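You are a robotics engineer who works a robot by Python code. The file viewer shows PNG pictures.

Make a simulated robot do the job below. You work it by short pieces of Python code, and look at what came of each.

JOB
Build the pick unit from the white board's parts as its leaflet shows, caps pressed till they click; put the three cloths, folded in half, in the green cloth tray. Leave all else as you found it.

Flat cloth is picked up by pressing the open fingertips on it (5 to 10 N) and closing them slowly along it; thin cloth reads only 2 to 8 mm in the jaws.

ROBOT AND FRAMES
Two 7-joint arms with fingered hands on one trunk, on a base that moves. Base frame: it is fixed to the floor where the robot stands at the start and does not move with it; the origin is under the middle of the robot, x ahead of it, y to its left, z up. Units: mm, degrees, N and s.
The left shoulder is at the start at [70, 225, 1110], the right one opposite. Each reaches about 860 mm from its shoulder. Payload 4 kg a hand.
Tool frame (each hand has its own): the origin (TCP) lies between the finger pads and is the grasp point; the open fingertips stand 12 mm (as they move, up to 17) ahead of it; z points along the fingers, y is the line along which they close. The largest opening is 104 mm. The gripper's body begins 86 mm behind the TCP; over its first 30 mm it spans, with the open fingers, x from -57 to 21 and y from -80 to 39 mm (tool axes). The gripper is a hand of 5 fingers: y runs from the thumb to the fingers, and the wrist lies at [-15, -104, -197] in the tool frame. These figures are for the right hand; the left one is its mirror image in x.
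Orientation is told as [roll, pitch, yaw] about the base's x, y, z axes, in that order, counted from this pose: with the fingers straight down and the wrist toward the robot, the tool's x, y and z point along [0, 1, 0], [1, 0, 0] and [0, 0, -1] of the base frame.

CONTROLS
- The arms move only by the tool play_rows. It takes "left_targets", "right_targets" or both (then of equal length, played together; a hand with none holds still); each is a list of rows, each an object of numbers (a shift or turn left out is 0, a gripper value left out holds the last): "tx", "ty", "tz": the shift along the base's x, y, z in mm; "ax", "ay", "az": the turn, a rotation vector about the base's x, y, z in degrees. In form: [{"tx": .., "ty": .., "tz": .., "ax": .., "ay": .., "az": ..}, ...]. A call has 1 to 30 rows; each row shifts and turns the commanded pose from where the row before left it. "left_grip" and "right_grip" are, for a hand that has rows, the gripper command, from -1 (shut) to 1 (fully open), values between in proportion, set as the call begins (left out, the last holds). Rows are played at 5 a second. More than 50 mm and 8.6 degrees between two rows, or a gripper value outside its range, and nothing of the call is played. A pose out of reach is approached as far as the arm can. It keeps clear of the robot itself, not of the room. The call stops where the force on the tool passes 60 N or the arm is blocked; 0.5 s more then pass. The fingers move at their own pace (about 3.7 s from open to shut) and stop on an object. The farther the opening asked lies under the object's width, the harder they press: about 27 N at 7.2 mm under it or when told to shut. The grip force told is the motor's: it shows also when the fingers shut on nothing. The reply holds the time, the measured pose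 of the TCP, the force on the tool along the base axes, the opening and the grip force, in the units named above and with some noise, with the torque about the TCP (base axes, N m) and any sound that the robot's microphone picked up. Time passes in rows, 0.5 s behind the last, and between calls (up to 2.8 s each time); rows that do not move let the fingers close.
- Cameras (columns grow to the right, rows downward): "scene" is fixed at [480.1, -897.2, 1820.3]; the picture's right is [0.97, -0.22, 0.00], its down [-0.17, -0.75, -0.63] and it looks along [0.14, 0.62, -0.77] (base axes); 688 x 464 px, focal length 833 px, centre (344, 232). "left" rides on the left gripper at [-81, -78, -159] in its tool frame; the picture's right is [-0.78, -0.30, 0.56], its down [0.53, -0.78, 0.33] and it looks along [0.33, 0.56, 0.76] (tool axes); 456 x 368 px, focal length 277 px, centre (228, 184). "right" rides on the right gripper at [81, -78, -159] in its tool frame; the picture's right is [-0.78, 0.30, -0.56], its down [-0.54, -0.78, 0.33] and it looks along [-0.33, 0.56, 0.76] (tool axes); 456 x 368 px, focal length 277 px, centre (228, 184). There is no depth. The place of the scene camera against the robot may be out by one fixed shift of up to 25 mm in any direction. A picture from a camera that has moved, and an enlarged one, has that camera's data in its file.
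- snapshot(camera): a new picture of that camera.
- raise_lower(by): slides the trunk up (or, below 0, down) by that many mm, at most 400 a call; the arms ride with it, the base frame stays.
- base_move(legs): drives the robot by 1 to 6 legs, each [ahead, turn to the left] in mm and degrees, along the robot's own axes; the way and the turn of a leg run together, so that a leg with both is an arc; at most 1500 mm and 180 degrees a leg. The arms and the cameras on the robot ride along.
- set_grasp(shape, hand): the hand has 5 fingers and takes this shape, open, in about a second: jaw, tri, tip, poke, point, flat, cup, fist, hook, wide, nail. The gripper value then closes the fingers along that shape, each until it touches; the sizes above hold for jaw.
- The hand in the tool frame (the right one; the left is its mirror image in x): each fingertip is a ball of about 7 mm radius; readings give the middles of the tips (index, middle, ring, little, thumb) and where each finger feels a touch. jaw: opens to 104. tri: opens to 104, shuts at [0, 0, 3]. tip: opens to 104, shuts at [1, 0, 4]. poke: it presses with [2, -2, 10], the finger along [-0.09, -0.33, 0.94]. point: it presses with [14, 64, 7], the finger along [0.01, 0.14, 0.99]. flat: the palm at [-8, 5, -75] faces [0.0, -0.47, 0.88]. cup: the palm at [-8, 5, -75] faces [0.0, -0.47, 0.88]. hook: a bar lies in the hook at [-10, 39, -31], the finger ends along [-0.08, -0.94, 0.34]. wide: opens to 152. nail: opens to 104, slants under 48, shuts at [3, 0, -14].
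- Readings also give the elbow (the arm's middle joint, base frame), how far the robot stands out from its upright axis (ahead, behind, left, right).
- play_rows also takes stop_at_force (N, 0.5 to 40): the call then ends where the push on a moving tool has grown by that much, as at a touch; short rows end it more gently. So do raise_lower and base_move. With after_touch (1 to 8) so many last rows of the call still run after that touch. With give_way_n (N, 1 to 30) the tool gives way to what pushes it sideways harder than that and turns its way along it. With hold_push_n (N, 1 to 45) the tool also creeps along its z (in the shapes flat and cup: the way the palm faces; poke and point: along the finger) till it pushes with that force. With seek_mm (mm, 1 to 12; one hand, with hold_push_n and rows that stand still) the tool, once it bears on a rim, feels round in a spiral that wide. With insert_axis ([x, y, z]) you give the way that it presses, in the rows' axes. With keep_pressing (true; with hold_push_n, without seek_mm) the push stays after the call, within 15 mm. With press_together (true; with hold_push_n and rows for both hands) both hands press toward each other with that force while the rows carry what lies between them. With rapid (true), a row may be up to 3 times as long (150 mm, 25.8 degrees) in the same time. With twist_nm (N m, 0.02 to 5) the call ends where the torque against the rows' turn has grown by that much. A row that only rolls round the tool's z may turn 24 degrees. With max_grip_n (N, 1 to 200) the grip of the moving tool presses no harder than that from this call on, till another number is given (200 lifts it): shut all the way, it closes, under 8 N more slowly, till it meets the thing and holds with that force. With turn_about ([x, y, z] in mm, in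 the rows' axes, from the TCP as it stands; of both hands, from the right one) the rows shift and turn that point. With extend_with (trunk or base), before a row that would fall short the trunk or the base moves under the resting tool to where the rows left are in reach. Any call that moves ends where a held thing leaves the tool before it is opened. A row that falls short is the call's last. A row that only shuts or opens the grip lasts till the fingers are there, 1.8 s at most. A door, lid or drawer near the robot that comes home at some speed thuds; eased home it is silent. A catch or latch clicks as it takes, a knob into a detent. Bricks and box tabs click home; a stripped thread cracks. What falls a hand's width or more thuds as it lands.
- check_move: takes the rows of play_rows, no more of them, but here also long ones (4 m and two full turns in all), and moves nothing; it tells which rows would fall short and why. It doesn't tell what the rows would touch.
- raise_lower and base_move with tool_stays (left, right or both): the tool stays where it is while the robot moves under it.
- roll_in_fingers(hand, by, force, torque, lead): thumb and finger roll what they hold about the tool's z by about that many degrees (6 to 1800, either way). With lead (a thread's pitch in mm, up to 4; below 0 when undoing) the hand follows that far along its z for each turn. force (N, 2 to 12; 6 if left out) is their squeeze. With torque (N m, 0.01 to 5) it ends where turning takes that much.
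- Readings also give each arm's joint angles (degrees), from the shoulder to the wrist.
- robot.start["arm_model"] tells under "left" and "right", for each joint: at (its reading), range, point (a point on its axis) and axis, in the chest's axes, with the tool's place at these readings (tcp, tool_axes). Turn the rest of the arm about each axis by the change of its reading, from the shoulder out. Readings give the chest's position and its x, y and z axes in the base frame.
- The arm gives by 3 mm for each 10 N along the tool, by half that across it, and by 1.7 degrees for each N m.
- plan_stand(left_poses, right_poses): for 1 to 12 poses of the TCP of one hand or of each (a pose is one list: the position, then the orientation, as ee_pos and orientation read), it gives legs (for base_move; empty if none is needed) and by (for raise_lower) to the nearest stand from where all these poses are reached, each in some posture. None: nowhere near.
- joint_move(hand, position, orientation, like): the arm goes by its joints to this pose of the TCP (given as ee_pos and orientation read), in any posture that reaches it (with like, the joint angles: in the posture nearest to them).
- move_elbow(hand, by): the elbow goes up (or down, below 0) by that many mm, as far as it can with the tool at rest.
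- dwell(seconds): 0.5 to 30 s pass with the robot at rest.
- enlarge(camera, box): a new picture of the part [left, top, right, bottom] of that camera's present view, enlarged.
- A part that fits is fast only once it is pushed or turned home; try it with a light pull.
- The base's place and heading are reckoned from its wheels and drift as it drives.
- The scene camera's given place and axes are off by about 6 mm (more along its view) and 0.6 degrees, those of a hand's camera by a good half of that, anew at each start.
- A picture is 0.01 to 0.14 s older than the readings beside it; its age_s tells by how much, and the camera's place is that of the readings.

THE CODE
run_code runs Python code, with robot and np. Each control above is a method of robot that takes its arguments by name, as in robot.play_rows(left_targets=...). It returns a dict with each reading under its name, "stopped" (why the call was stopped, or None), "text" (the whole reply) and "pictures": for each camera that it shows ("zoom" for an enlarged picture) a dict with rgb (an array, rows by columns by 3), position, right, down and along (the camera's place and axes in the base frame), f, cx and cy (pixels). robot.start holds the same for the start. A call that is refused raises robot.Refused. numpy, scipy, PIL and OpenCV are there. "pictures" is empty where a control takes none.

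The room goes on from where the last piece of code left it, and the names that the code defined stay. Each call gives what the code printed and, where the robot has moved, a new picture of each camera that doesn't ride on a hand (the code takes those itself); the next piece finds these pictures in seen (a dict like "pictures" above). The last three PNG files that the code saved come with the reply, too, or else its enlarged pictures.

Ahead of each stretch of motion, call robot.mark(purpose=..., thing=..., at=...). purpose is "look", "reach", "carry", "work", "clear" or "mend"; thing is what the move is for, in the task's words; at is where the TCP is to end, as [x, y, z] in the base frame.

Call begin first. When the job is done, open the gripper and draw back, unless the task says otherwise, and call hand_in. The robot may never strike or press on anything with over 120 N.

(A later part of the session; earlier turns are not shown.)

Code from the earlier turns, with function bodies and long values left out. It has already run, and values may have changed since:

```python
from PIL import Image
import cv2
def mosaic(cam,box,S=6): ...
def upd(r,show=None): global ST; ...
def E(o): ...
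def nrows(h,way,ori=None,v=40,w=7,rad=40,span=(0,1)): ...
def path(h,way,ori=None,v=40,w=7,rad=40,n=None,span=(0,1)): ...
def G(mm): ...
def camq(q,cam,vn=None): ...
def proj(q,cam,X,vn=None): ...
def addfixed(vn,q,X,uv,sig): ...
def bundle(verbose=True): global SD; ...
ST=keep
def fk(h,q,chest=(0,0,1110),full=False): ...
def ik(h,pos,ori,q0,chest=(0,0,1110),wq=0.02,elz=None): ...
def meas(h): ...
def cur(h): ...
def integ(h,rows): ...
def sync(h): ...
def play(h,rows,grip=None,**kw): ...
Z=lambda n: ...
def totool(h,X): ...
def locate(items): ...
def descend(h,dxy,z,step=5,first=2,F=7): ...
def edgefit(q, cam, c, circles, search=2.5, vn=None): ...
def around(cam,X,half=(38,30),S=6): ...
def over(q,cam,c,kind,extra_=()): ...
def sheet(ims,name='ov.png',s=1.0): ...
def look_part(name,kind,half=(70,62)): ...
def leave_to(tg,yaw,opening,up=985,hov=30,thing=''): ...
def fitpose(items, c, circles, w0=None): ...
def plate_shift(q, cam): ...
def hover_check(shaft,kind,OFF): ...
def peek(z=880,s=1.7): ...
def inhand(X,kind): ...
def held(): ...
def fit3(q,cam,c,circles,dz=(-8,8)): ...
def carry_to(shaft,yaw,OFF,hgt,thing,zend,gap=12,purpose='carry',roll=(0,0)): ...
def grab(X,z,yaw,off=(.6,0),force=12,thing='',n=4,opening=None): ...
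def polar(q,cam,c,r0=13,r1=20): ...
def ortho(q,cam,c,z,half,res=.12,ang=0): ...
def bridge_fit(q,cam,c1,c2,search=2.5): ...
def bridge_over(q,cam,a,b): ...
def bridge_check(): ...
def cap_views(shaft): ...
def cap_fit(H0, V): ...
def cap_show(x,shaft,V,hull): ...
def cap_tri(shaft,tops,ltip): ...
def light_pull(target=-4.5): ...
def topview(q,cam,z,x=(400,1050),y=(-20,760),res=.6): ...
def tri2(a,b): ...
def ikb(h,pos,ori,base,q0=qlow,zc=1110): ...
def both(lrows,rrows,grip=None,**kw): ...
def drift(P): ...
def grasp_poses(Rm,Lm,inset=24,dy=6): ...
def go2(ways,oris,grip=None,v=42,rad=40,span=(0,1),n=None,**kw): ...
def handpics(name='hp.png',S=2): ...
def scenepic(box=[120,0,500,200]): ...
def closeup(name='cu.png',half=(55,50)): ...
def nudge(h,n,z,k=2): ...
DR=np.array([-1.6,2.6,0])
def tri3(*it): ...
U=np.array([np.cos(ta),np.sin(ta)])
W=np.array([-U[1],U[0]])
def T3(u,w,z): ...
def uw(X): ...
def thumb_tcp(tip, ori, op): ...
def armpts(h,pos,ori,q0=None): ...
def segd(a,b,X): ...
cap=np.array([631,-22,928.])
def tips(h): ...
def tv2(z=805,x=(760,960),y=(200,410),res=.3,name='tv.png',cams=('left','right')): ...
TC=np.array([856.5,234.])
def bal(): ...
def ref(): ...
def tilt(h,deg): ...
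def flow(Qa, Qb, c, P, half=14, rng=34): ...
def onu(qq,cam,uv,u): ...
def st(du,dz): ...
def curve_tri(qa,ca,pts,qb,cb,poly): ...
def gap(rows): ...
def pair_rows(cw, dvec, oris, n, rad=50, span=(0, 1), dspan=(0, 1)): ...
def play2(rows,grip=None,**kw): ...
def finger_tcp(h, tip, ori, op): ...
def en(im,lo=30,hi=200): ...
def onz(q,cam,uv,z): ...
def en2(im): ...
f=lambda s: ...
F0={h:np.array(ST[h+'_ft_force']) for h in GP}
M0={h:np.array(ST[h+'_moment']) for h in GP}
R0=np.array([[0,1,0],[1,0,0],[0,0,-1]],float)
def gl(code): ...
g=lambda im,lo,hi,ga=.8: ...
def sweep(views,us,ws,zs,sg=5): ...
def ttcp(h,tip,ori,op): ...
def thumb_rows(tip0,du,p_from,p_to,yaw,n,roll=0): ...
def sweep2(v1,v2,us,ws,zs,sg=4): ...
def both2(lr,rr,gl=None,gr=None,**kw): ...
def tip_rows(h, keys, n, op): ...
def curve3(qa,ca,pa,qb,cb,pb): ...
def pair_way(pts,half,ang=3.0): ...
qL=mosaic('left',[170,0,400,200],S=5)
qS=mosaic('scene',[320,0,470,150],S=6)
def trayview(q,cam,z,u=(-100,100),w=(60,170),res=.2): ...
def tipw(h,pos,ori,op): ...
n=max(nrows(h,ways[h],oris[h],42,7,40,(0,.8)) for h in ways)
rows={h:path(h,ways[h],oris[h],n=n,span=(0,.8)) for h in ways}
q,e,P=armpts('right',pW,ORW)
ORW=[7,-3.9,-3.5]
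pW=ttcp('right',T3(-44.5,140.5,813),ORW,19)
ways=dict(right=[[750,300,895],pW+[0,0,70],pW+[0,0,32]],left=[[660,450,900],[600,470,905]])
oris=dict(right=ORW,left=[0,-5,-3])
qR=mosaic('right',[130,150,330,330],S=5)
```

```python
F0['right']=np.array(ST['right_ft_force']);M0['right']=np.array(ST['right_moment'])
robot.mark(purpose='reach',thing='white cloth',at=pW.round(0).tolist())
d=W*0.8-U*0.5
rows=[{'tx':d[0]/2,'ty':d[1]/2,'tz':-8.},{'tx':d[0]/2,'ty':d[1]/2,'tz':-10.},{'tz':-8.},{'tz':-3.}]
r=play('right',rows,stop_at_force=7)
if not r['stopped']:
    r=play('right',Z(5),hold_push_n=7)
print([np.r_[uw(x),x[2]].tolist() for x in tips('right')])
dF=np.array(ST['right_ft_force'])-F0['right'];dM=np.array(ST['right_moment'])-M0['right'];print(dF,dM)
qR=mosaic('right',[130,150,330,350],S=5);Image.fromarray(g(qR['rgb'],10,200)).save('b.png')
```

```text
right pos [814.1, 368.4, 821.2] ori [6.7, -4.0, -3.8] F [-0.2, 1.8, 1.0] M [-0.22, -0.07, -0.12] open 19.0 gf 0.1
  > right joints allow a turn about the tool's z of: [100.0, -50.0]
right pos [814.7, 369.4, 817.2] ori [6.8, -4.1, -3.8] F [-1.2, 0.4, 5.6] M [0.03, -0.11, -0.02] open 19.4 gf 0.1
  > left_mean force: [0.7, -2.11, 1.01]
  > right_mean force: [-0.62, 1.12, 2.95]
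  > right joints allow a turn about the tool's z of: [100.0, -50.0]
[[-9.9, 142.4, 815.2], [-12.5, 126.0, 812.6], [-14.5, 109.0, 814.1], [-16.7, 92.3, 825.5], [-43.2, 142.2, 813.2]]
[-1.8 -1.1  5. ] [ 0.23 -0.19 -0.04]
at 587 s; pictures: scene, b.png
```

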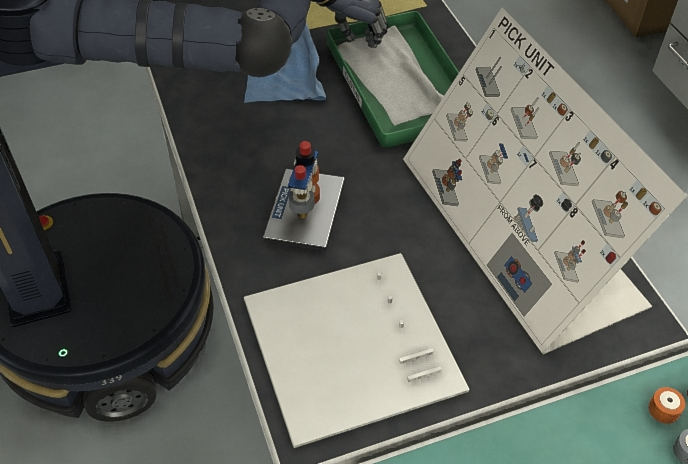

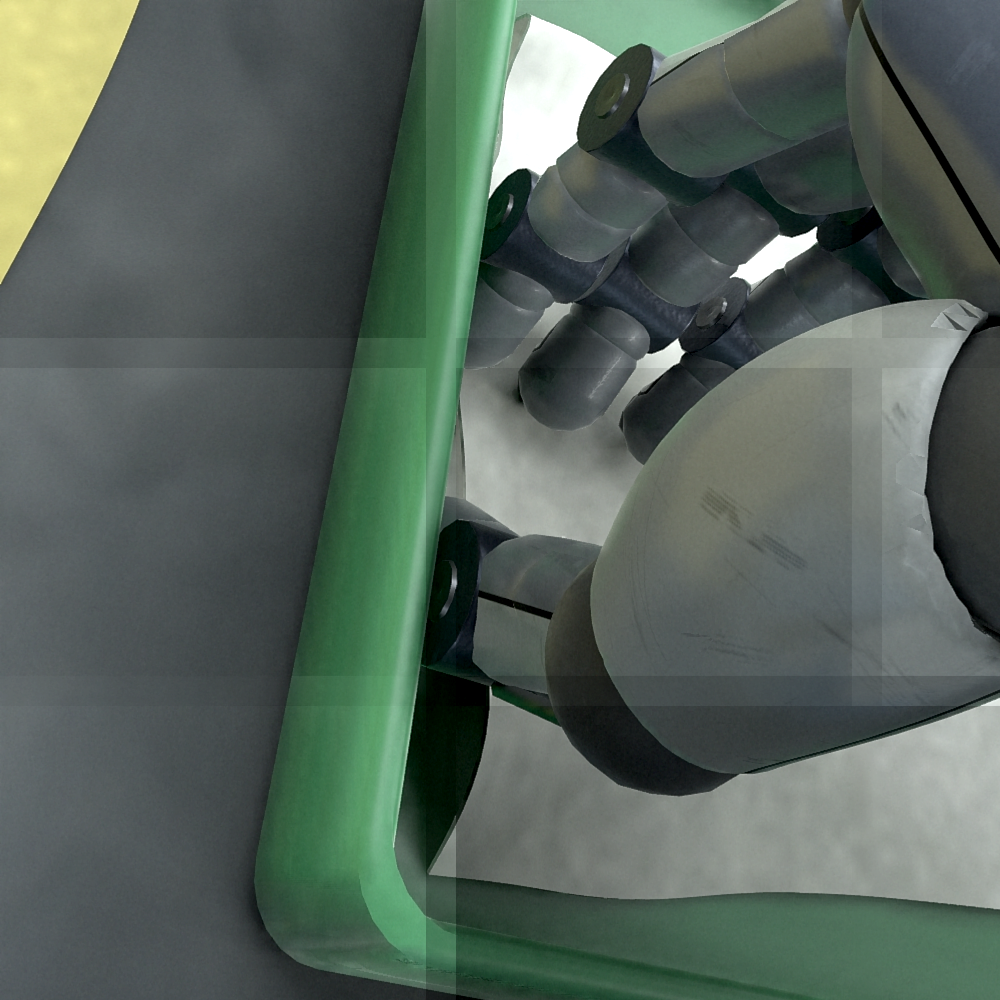

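```python
print(ST['text']);print(list(ST.keys()))
```

```text
time_s: 587.2
left_ee_pos: [600.3, 469.8, 906.1]
left_orientation: [0.0, -5.0, -3.0]
left_ft_force: [0.7, -2.1, 1.0]
left_mean force: [0.7, -2.11, 1.01]
left_moment: [0.27, 0.32, 0.21]
left_opening: 19.4
left_gripper_force: 0.1
left_shape: jaw
left_fingertips: [[-6.3, 16.3, 3.9], [11.4, 16.1, 4.1], [27.3, 17.0, 0.0], [41.6, 19.2, -12.1], [0.6, -15.9, 2.8]]
left_joint angles: [80.7, 38.7, -84.6, 135.7, 42.7, -91.8, 84.8]
left_elbow: [462.0, 800.0, 1069.0]
right_ee_pos: [814.7, 369.4, 817.2]
right_orientation: [6.8, -4.1, -3.8]
right_ft_force: [-1.2, 0.4, 5.6]
right_mean force: [-0.62, 1.12, 2.95]
right_moment: [0.03, -0.11, -0.02]
right_opening: 19.4
right_gripper_force: 0.1
right_shape: jaw
right_fingertips: [[5.7, 15.7, 3.8], [-11.1, 15.9, 4.5], [-27.9, 17.0, 1.0], [-43.3, 18.6, -12.2], [-0.2, -17.0, 2.8]]
right_joint angles: [83.4, 23.1, -99.6, 88.3, 41.9, -66.3, 92.0]
right_elbow: [585.0, 57.0, 1071.0]
right joints allow a turn about the tool's z of: [100.0, -50.0]
trunk travel left (down, up): [-606.0, 334.0]
robot x, y, heading: [169.4, 350.6, 6.1]
stands out: [690.0, 270.0, 480.0, 410.0]
chest position: [171.4, 350.7, 1110.4]
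chest axes: [[0.9942, 0.1075, 0.0005], [-0.1075, 0.9942, 0.0], [-0.0005, 0.0, 1.0]]
['stopped', 'text', 'time_s', 'left_ee_pos', 'left_orientation', 'left_ft_force', 'left_mean force', 'left_moment', 'left_opening', 'left_gripper_force', 'left_shape', 'left_fingertips', 'left_joint angles', 'left_elbow', 'right_ee_pos', 'right_orientation', 'right_ft_force', 'right_mean force', 'right_moment', 'right_opening', 'right_gripper_force', 'right_shape', 'right_fingertips', 'right_joint angles', 'right_elbow', "right joints allow a turn about the tool's z of", 'trunk travel left (down, up)', 'robot x, y, heading', 'stands out', 'chest position', 'chest axes', 'pictures']
at 587 s; pictures: none, as the robot has not moved
```

```python
robot.mark(purpose='work',thing='white cloth',at=[827,368,818])
r=play('right',[{'ay':-1.3},{'ay':-1.3}]+Z(3),hold_push_n=8)
print([np.r_[uw(x),x[2]].tolist() for x in tips('right')])
rows=[{'tx':2.6,'ty':-.17,'ay':.55} for _ in range(5)]+Z(1)
r=play('right',rows,G(51),hold_push_n=8)
print([np.r_[uw(x),x[2]].tolist() for x in tips('right')])
qR=mosaic('right',[110,110,330,368],S=4);Image.fromarray(g(qR['rgb'],10,200)).save('b.png')
qS=mosaic('scene',[320,0,470,150],S=6);Image.fromarray(g(qS['rgb'],10,200)).save('c.png')
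```

```text
right pos [814.1, 369.6, 817.7] ori [7.1, -6.5, -3.7] F [-1.2, 0.0, 7.6] M [-0.18, 0.1, -0.09] open 19.4 gf 0.0
  > left_mean force: [0.71, -2.11, 1.01]
  > right_mean force: [-2.01, -0.19, 8.3]
  > right_touch: [-, -, -, -, [-6.1, -18.1, 11.0]]
  > right joints allow a turn about the tool's z of: [110.0, -50.0]
[[-10.5, 142.7, 816.4], [-12.9, 126.3, 813.7], [-14.9, 109.3, 815.2], [-17.5, 92.6, 826.5], [-42.4, 142.8, 813.1]]
right pos [827.7, 369.0, 815.4] ori [6.8, -3.7, -3.6] F [-0.5, 2.4, 4.1] M [-0.55, -0.09, -0.14] open 35.7 gf 7.5
  > right joints allow a turn about the tool's z of: [90.0, -50.0]
[[7.0, 139.6, 813.6], [8.9, 122.9, 812.8], [6.7, 105.8, 813.7], [5.1, 88.9, 824.1], [-30.4, 141.6, 813.1]]
at 591 s; pictures: scene, b.png, c.png
```

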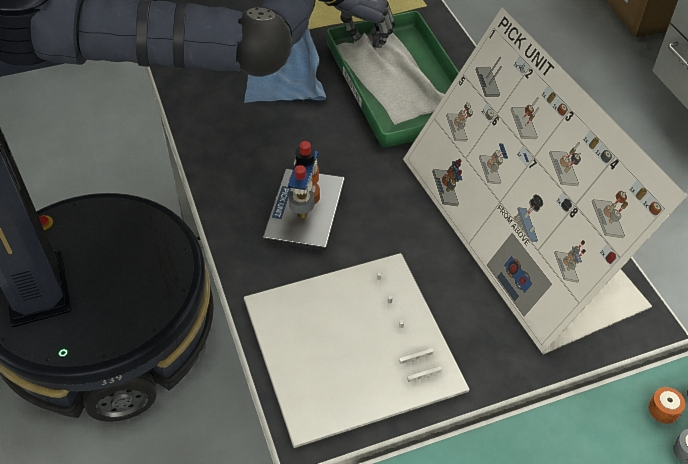

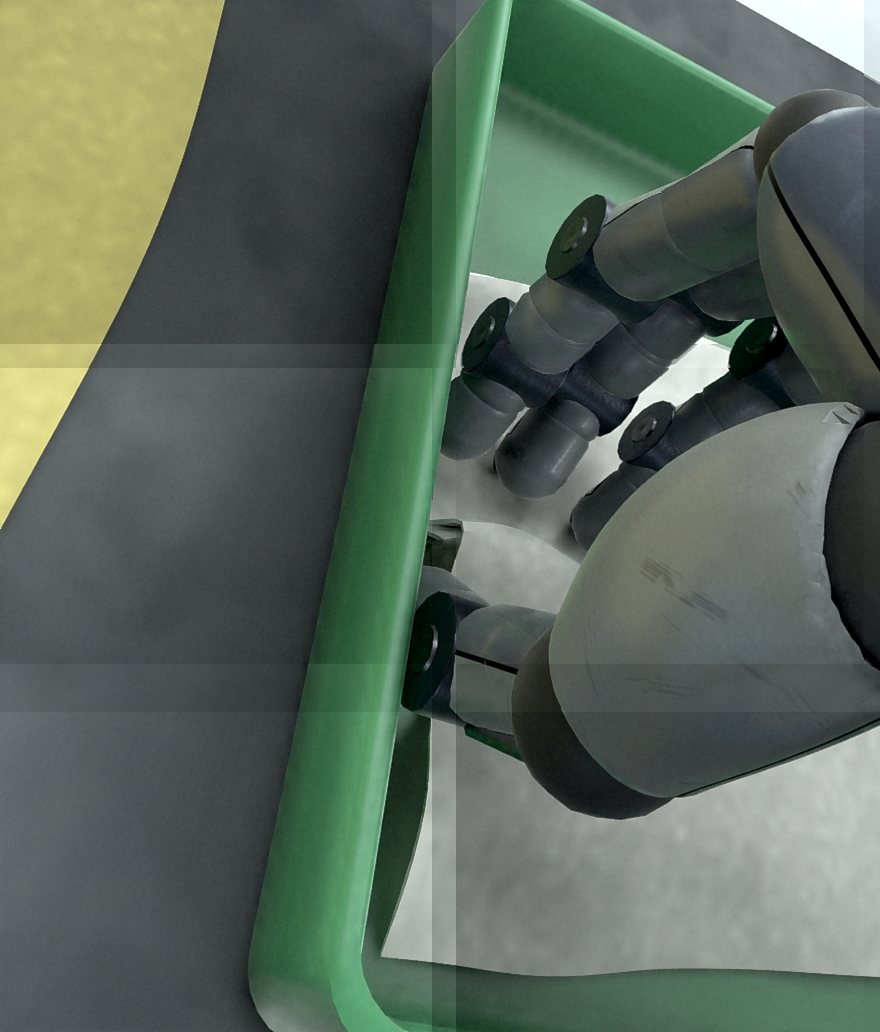

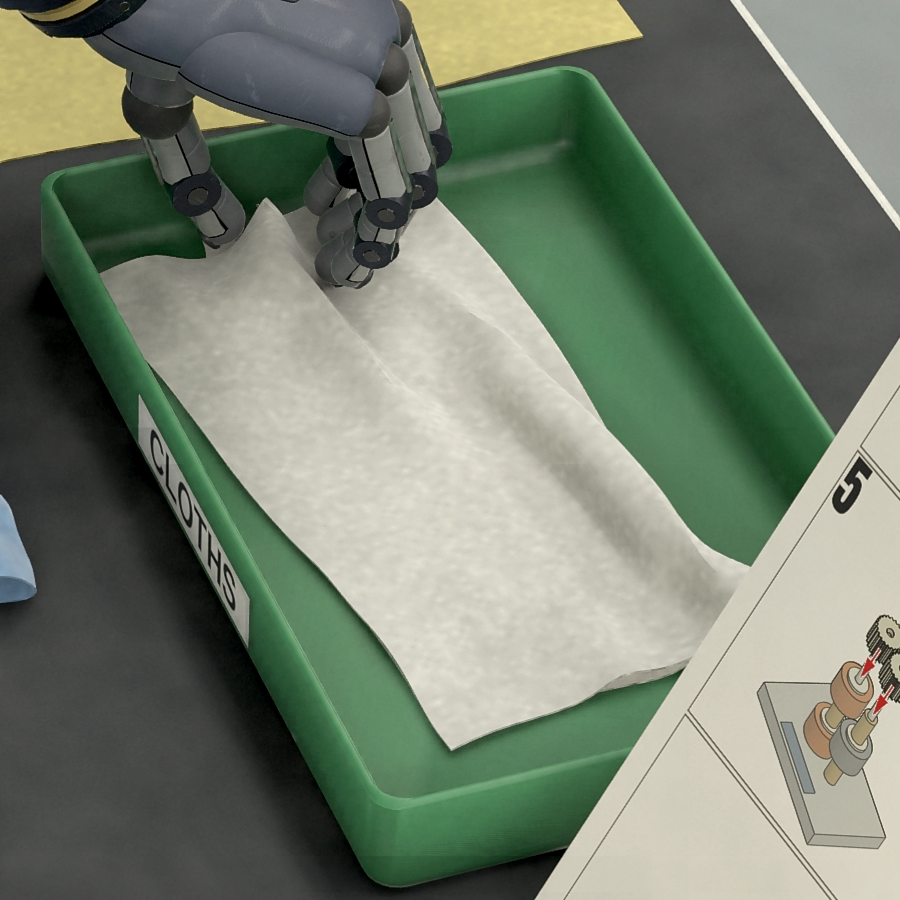

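```python
print(ST['right_fingertips'],ST.get('right_touch'))
qL=mosaic('left',[200,0,360,130],S=6);Image.fromarray(g(qL['rgb'],10,200)).save('b.png')
sheet([trayview(qR,'right',808),trayview(qS,'scene',808),trayview(qL,'left',808)],'a.png')
```

```text
[[5.4, 19.9, 3.8], [-10.8, 24.7, 2.9], [-27.8, 25.4, 0.1], [-43.4, 27.5, -12.2], [1.2, -17.2, 1.3]] None
at 591 s; pictures: b.png, a.png
```

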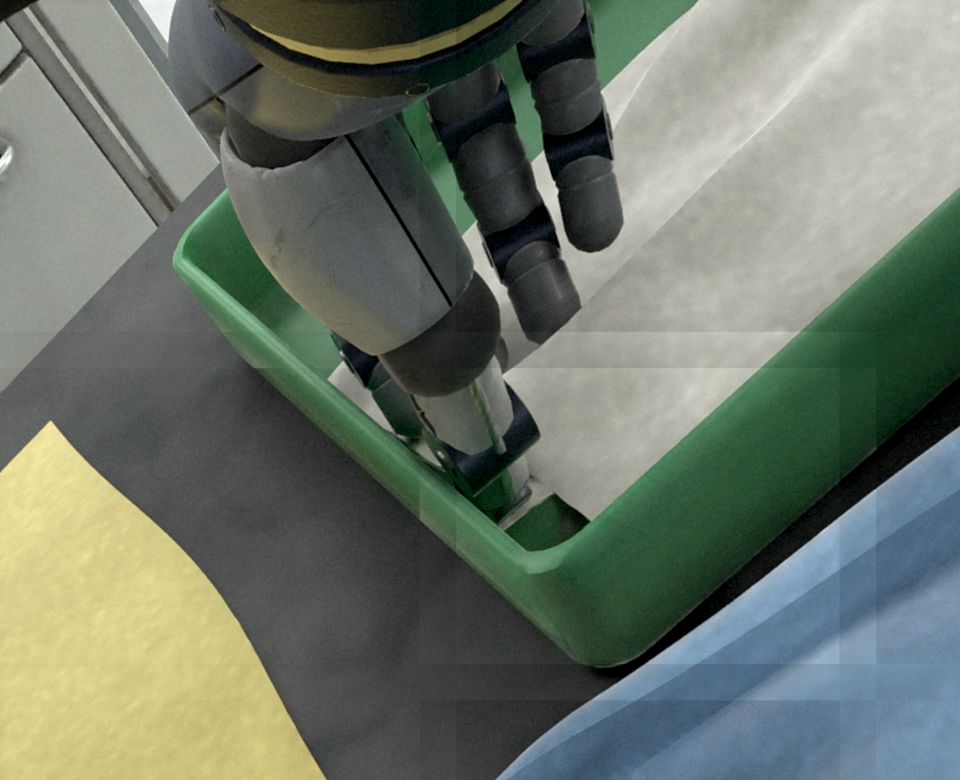

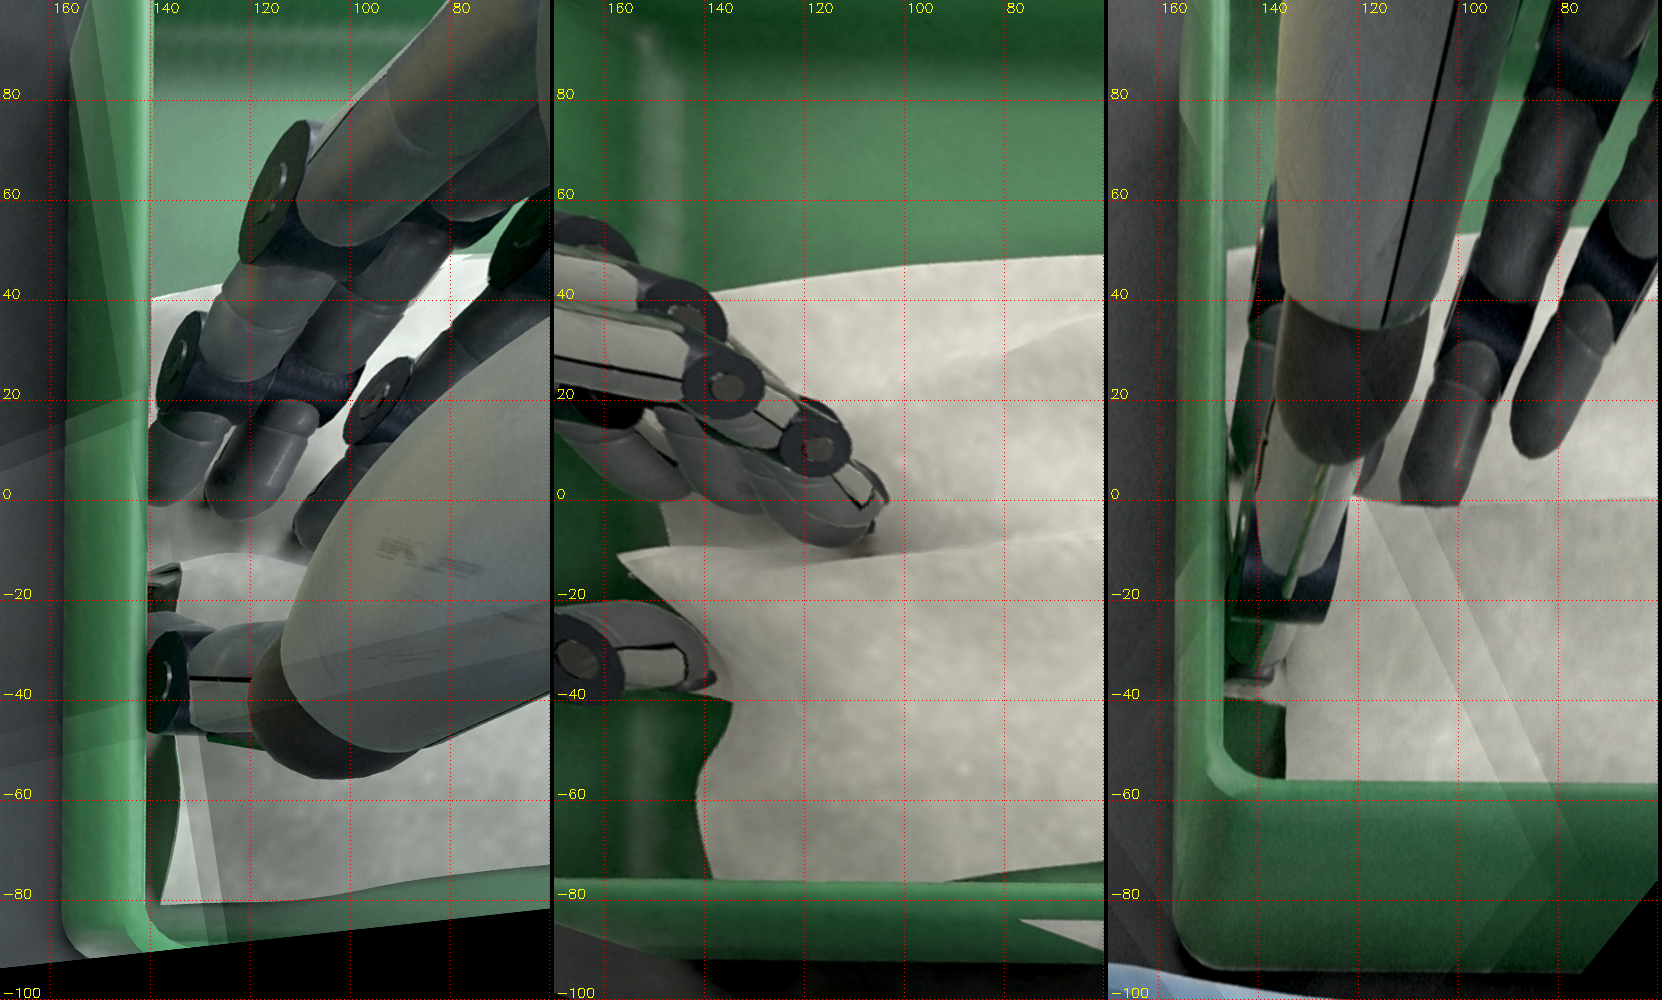

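```python
r=upd(robot.dwell(seconds=0.5),['right']);print(ST['right_fingertips'],ST.get('right_touch'))
print([np.r_[uw(x),x[2]].tolist() for x in tips('right')])
```

```text
right pos [827.8, 368.8, 816.8] ori [6.9, -3.9, -3.6] F [-1.2, 2.5, 5.7] M [-0.36, -0.1, -0.27] open 21.3 gf 0.5
  > left_mean force: [0.61, -0.6, 0.59]
  > right_mean force: [-0.79, 2.19, 6.38]
  > right_touch: [-, -, -, -, [-4.9, -20.8, 10.6]]
[[6.7, 14.1, 3.9], [-11.0, 14.7, 4.6], [-27.4, 8.8, -0.6], [-43.1, 11.9, -12.0], [1.7, -20.0, 1.9]] [None, None, None, None, [-4.9, -20.8, 10.6]]
[[1.6, 141.7, 814.7], [-0.7, 124.3, 811.9], [-9.6, 108.7, 814.7], [-10.1, 91.6, 824.3], [-33.0, 142.5, 813.8]]
at 592 s; pictures: scene
```

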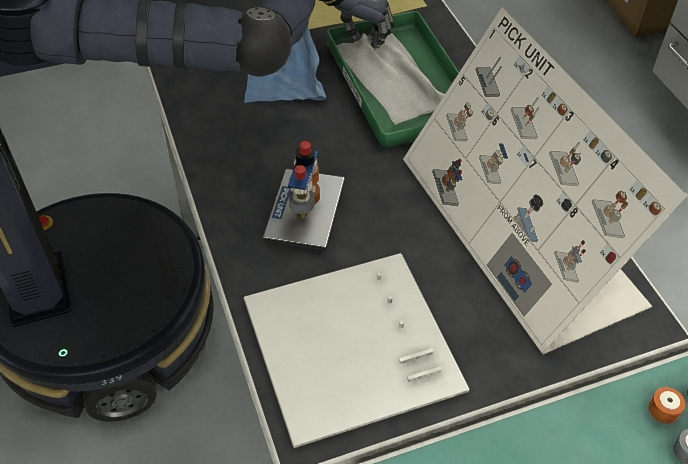

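```python
robot.mark(purpose='mend',thing='white cloth',at=[831,368,817])
rows=[{'tx':1.5,'ty':-.1,'ay':.3,'tz':.3},{'tx':1.5,'ty':-.1,'ay':.3,'tz':.2}]+Z(4)
r=play('right',rows,G(40))
print(ST['right_fingertips']);print([np.r_[uw(x),x[2]].tolist() for x in tips('right')])
def lookW():
    global qR,qS
    qR=mosaic('right',[110,110,330,368],S=4);qS=mosaic('scene',[320,0,470,150],S=6)
    sheet([g(qR['rgb'],10,200),g(qS['rgb'],10,200)],'b.png')
    sheet([trayview(qR,'right',808),trayview(qS,'scene',808)],'a.png')
lookW()
```

```text
right pos [829.6, 368.4, 816.6] ori [6.6, -3.0, -3.5] F [0.7, 2.4, 4.4] M [-0.31, 0.19, -0.17] open 38.4 gf 5.1
  > left_mean force: [0.62, -0.6, 0.6]
  > right_mean force: [1.55, 1.13, 5.69]
  > right_touch: [-, -, -, -, [-5.0, -24.6, 10.8]]
  > right joints allow a turn about the tool's z of: [90.0, -50.0]
[[5.4, 23.5, 3.0], [-11.1, 26.0, 3.1], [-26.3, 22.1, -0.3], [-41.4, 23.5, -11.9], [0.2, -23.9, 1.0]]
[[12.2, 138.2, 815.5], [12.0, 121.6, 813.6], [5.5, 106.9, 815.0], [3.6, 90.8, 824.9], [-35.4, 140.9, 814.4]]
at 594 s; pictures: scene, b.png, a.png
```

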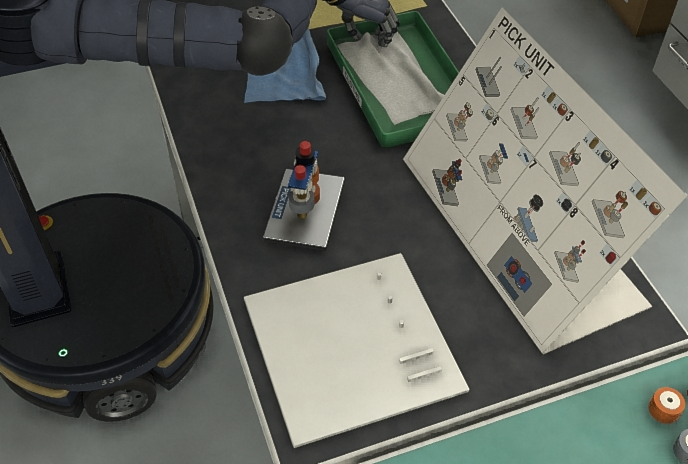

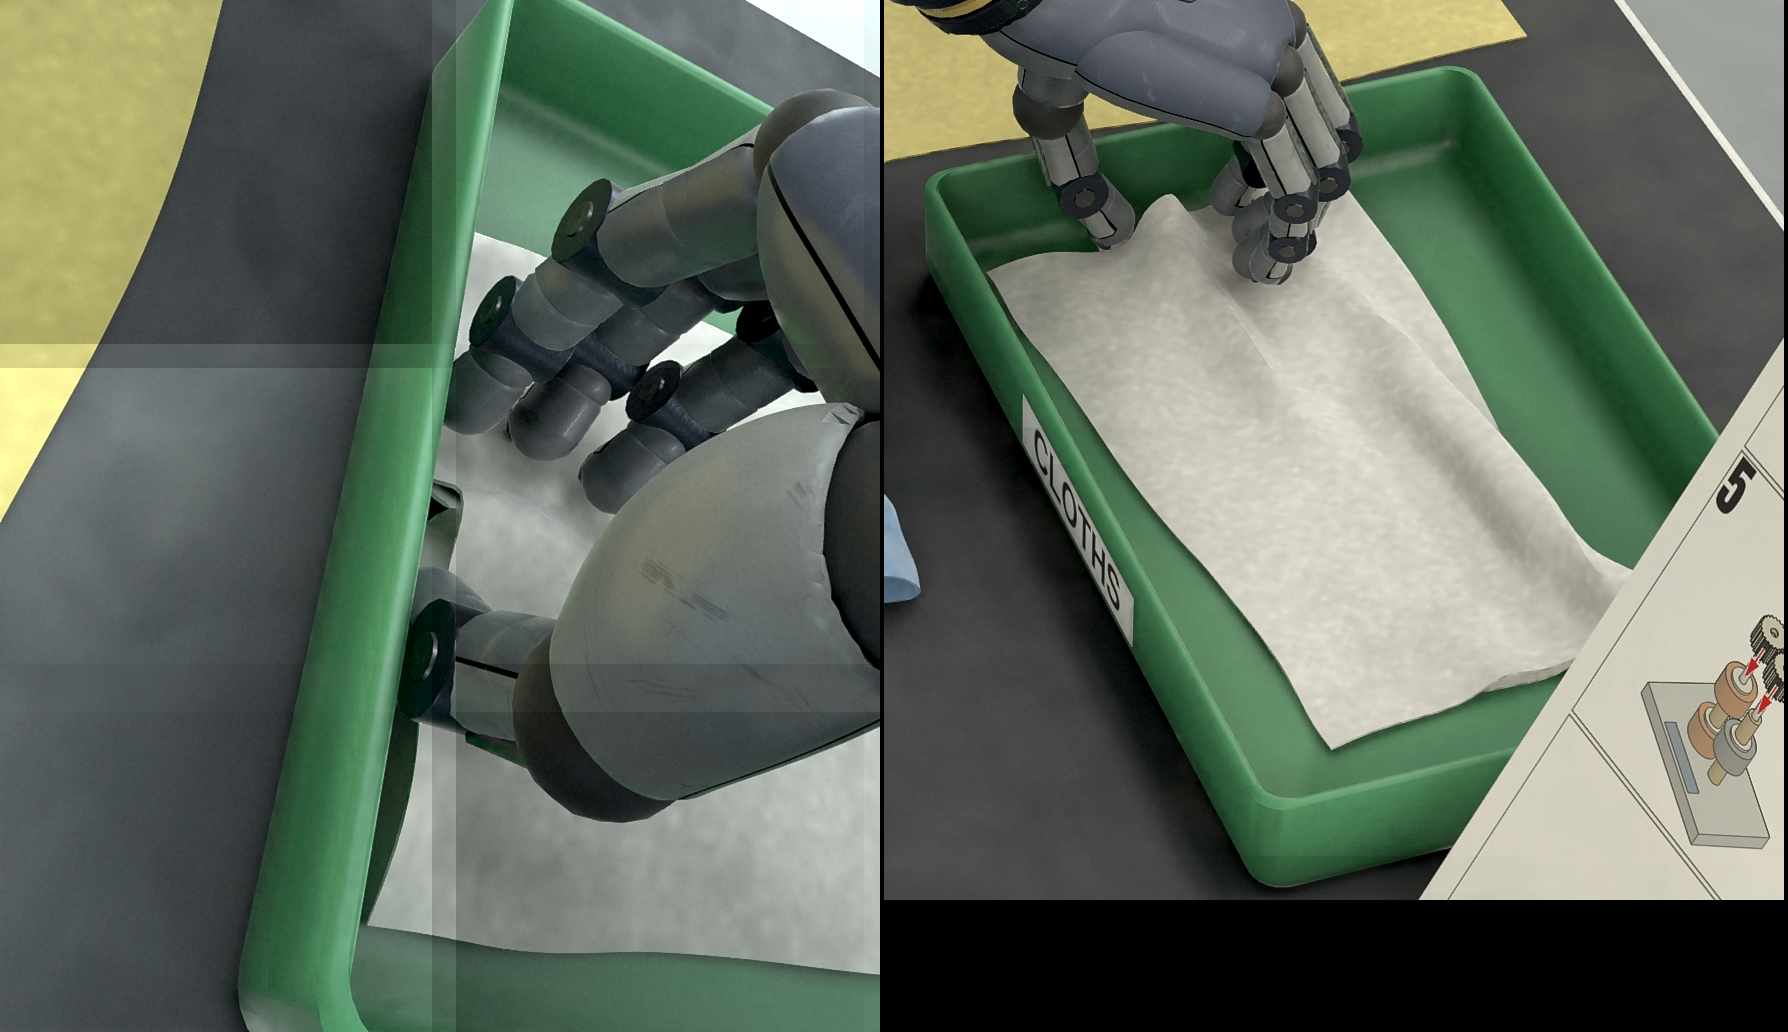

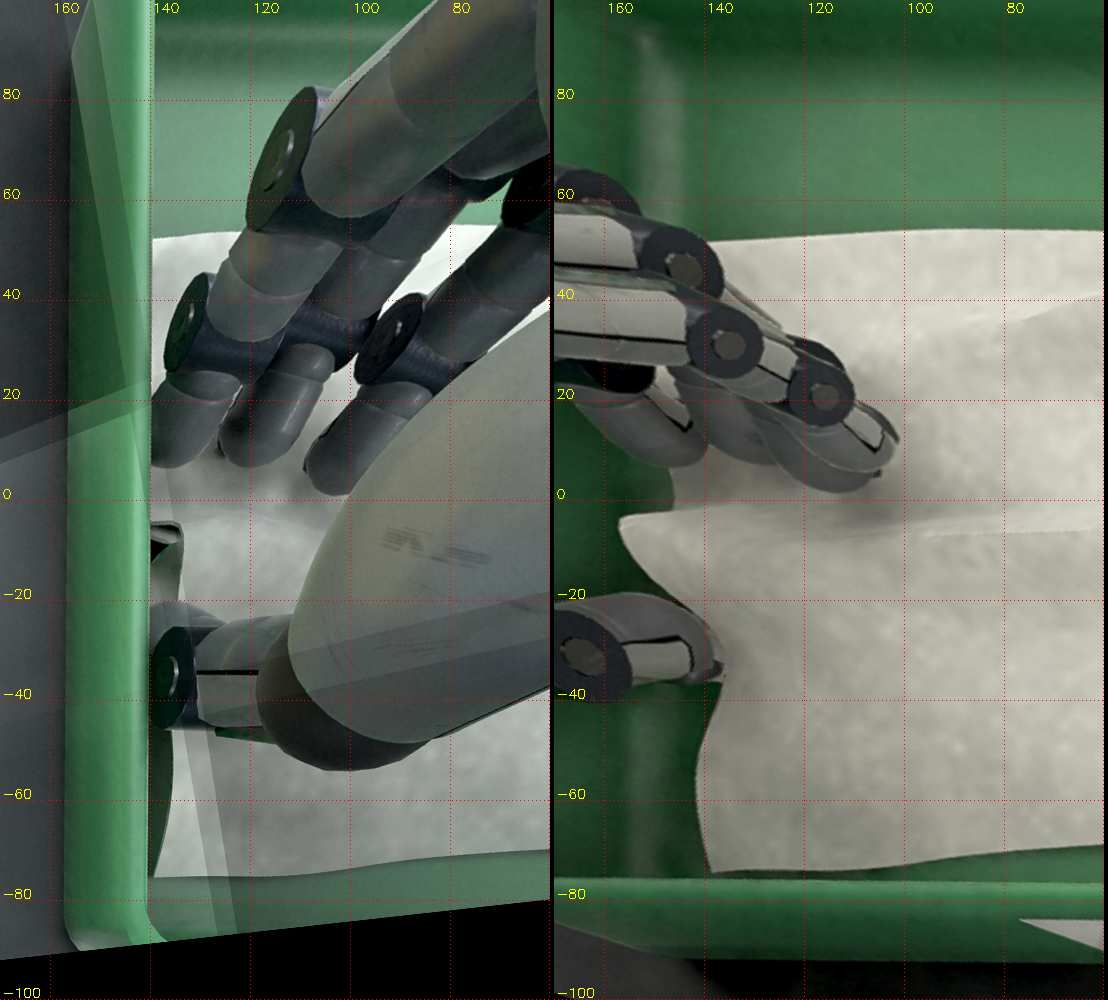

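```python
qL=mosaic('left',[255,50,330,110],S=12);qS2=mosaic('scene',[335,20,385,60],S=16)
sheet([g(qL['rgb'],5,150),g(qS2['rgb'],10,200)],'b.png')
```

```text
at 594 s; pictures: b.png
```

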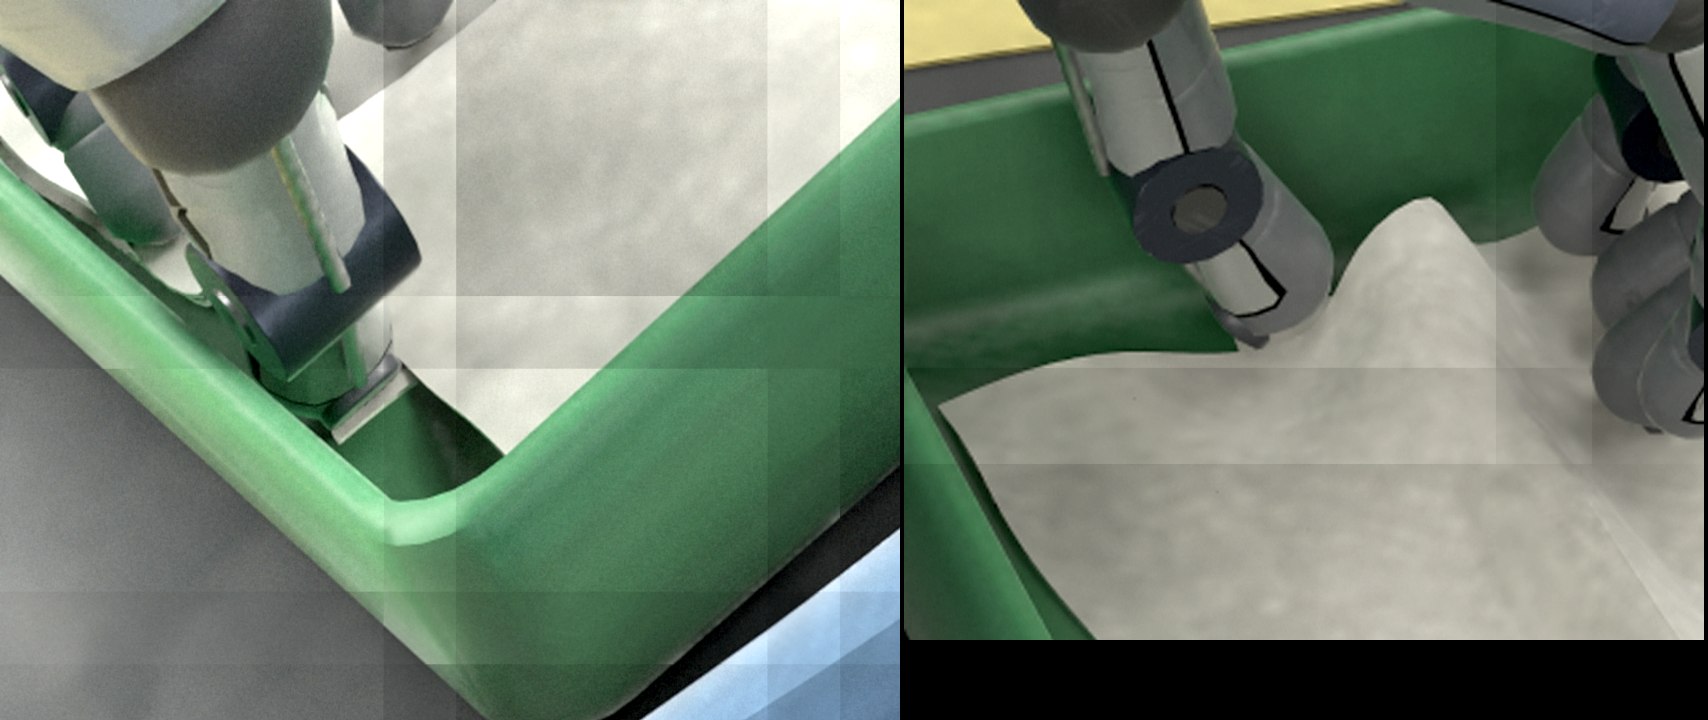

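```python
robot.mark(purpose='work',thing='white cloth',at=[837,368,817])
rows=[{'tx':1.8,'ty':-.1,'ay':.1} for _ in range(4)]+Z(2)
r=play('right',rows,G(64))
print(ST['right_fingertips']);print([np.r_[uw(x),x[2]].tolist() for x in tips('right')])
lookW()
```

```text
right pos [836.7, 368.1, 817.4] ori [6.7, -2.6, -3.6] F [-0.6, 0.4, 4.7] M [0.1, 0.2, -0.03] open 52.1 gf 5.1
  > left_mean force: [0.46, -0.86, 0.76]
  > right_mean force: [0.53, 0.79, 5.3]
  > right_touch: [-, -, -, -, [-5.2, -34.8, 11.2]]
  > right joints allow a turn about the tool's z of: [90.0, -50.0]
[[6.1, 31.7, 3.8], [-11.1, 35.5, 4.0], [-28.3, 33.5, -0.6], [-41.9, 35.4, -12.4], [1.5, -31.8, 3.2]]
[[27.5, 136.4, 815.8], [28.4, 118.9, 813.7], [23.3, 102.0, 816.2], [22.2, 87.0, 826.4], [-35.9, 142.7, 813.0]]
at 595 s; pictures: scene, b.png, a.png
```

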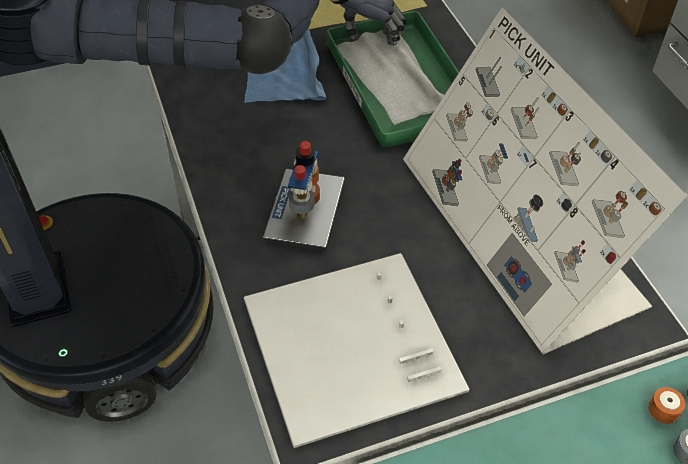

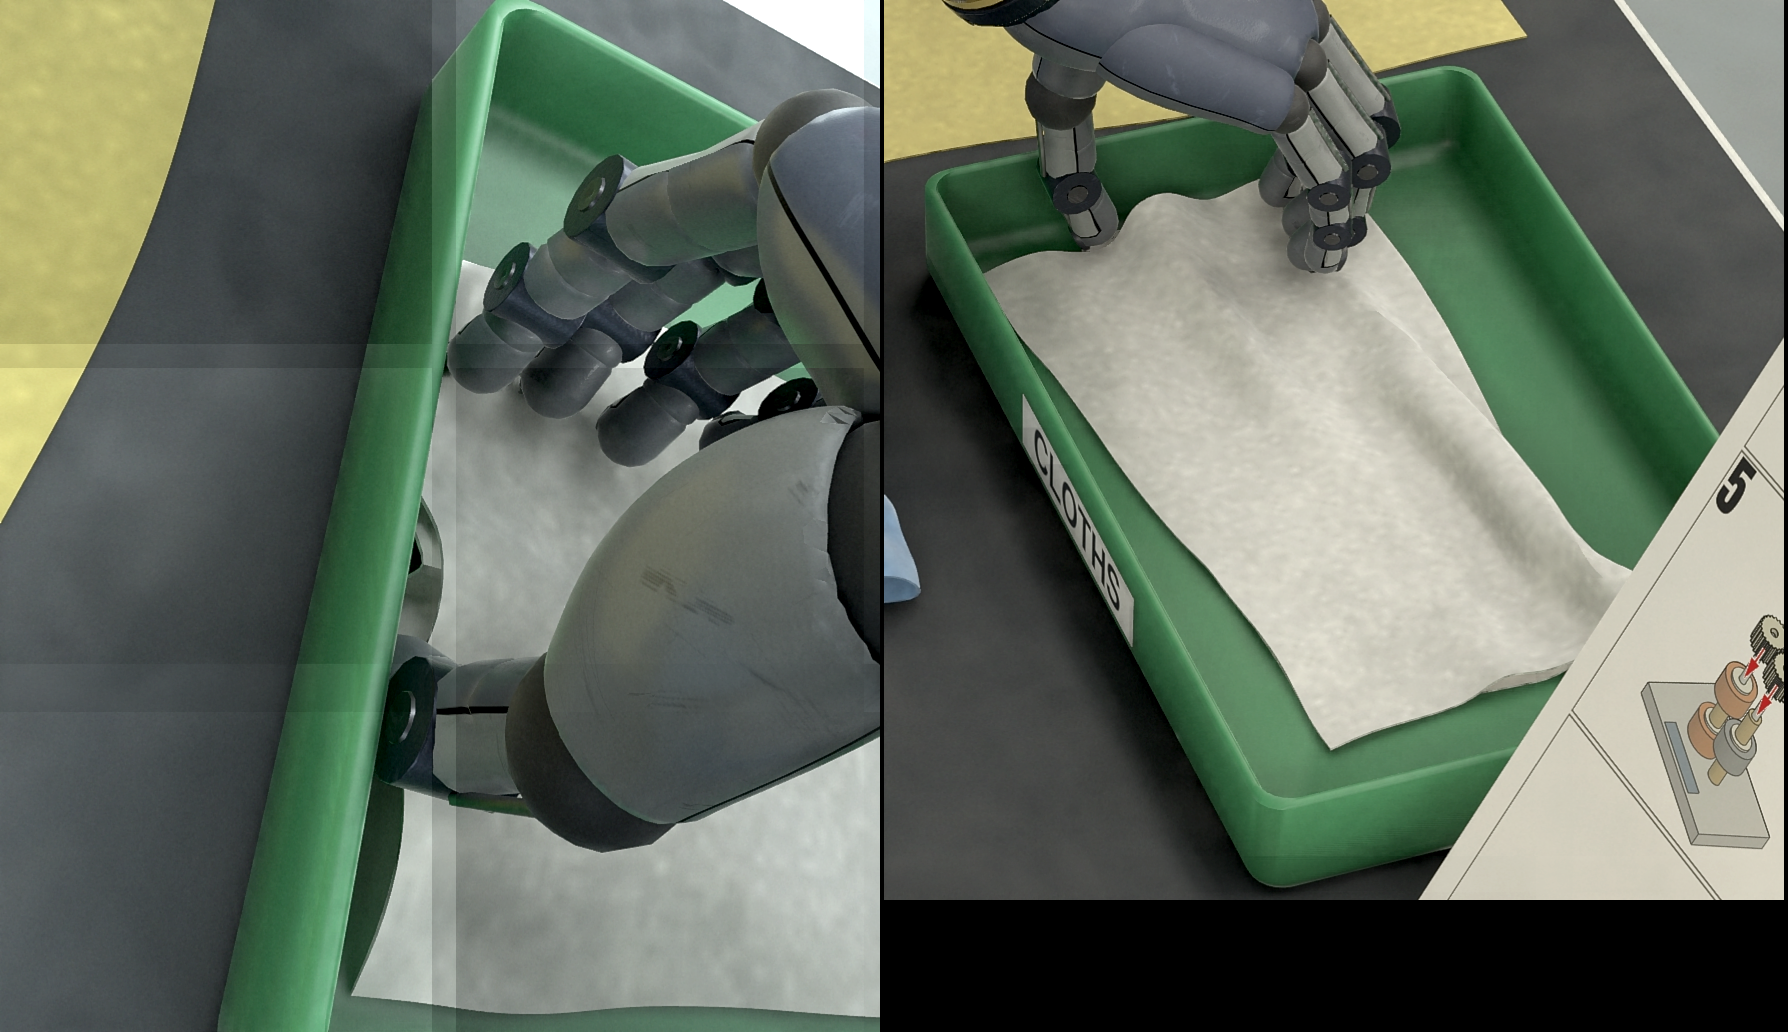

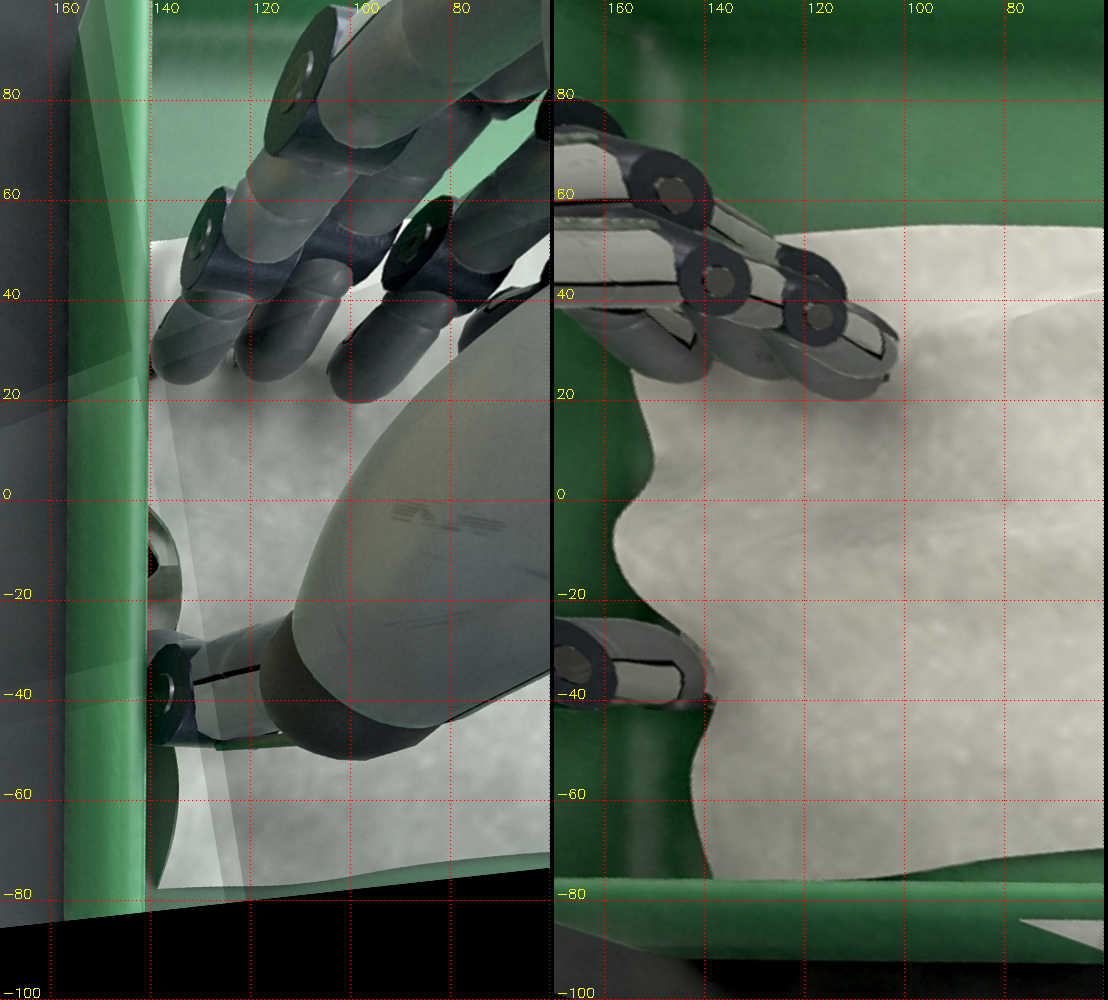

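```python
r=play('right',[{'ay':.7,'tz':-.4},{'ay':.6,'tz':-.3}]+Z(1))
print(ST['right_fingertips']);print([np.r_[uw(x),x[2]].tolist() for x in tips('right')])
rows=[{'tx':2.2,'ty':-.15,'ay':.1} for _ in range(6)]+Z(2)
r=play('right',rows,G(94))
print(ST['right_fingertips']);print([np.r_[uw(x),x[2]].tolist() for x in tips('right')])
lookW()
```

```text
right pos [837.4, 368.2, 816.7] ori [6.6, -1.6, -3.5] F [0.8, 2.4, 5.2] M [-0.23, 0.12, -0.09] open 42.2 gf 1.3
  > right_touch: [-, -, -, -, [-4.4, -32.7, 11.4]]
  > right joints allow a turn about the tool's z of: [80.0, -50.0]
[[6.1, 25.4, 3.8], [-10.9, 26.9, 2.7], [-28.1, 21.4, 0.7], [-42.3, 23.8, -12.3], [1.1, -30.8, 2.8]]
[[21.9, 137.5, 814.3], [20.6, 120.6, 813.5], [12.2, 104.4, 813.4], [11.6, 88.7, 824.7], [-34.3, 142.1, 813.2]]
right pos [851.7, 367.6, 816.0] ori [6.6, -1.7, -3.6] F [-0.1, 1.3, 6.4] M [-0.34, -0.25, -0.28] open 97.3 gf 0.1
  > left_mean force: [0.69, -1.07, 0.82]
  > right_mean force: [-0.82, 1.27, 6.19]
  > right joints allow a turn about the tool's z of: [80.0, -100.0]
[[6.5, 54.3, 3.8], [-10.7, 57.9, 4.0], [-27.3, 55.7, -0.5], [-43.4, 52.6, -15.3], [0.5, -55.6, 4.2]]
[[64.6, 130.8, 814.6], [65.3, 113.3, 812.5], [60.1, 97.0, 815.0], [53.7, 80.1, 827.8], [-44.6, 143.9, 810.2]]
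at 599 s; pictures: scene, b.png, a.png
```

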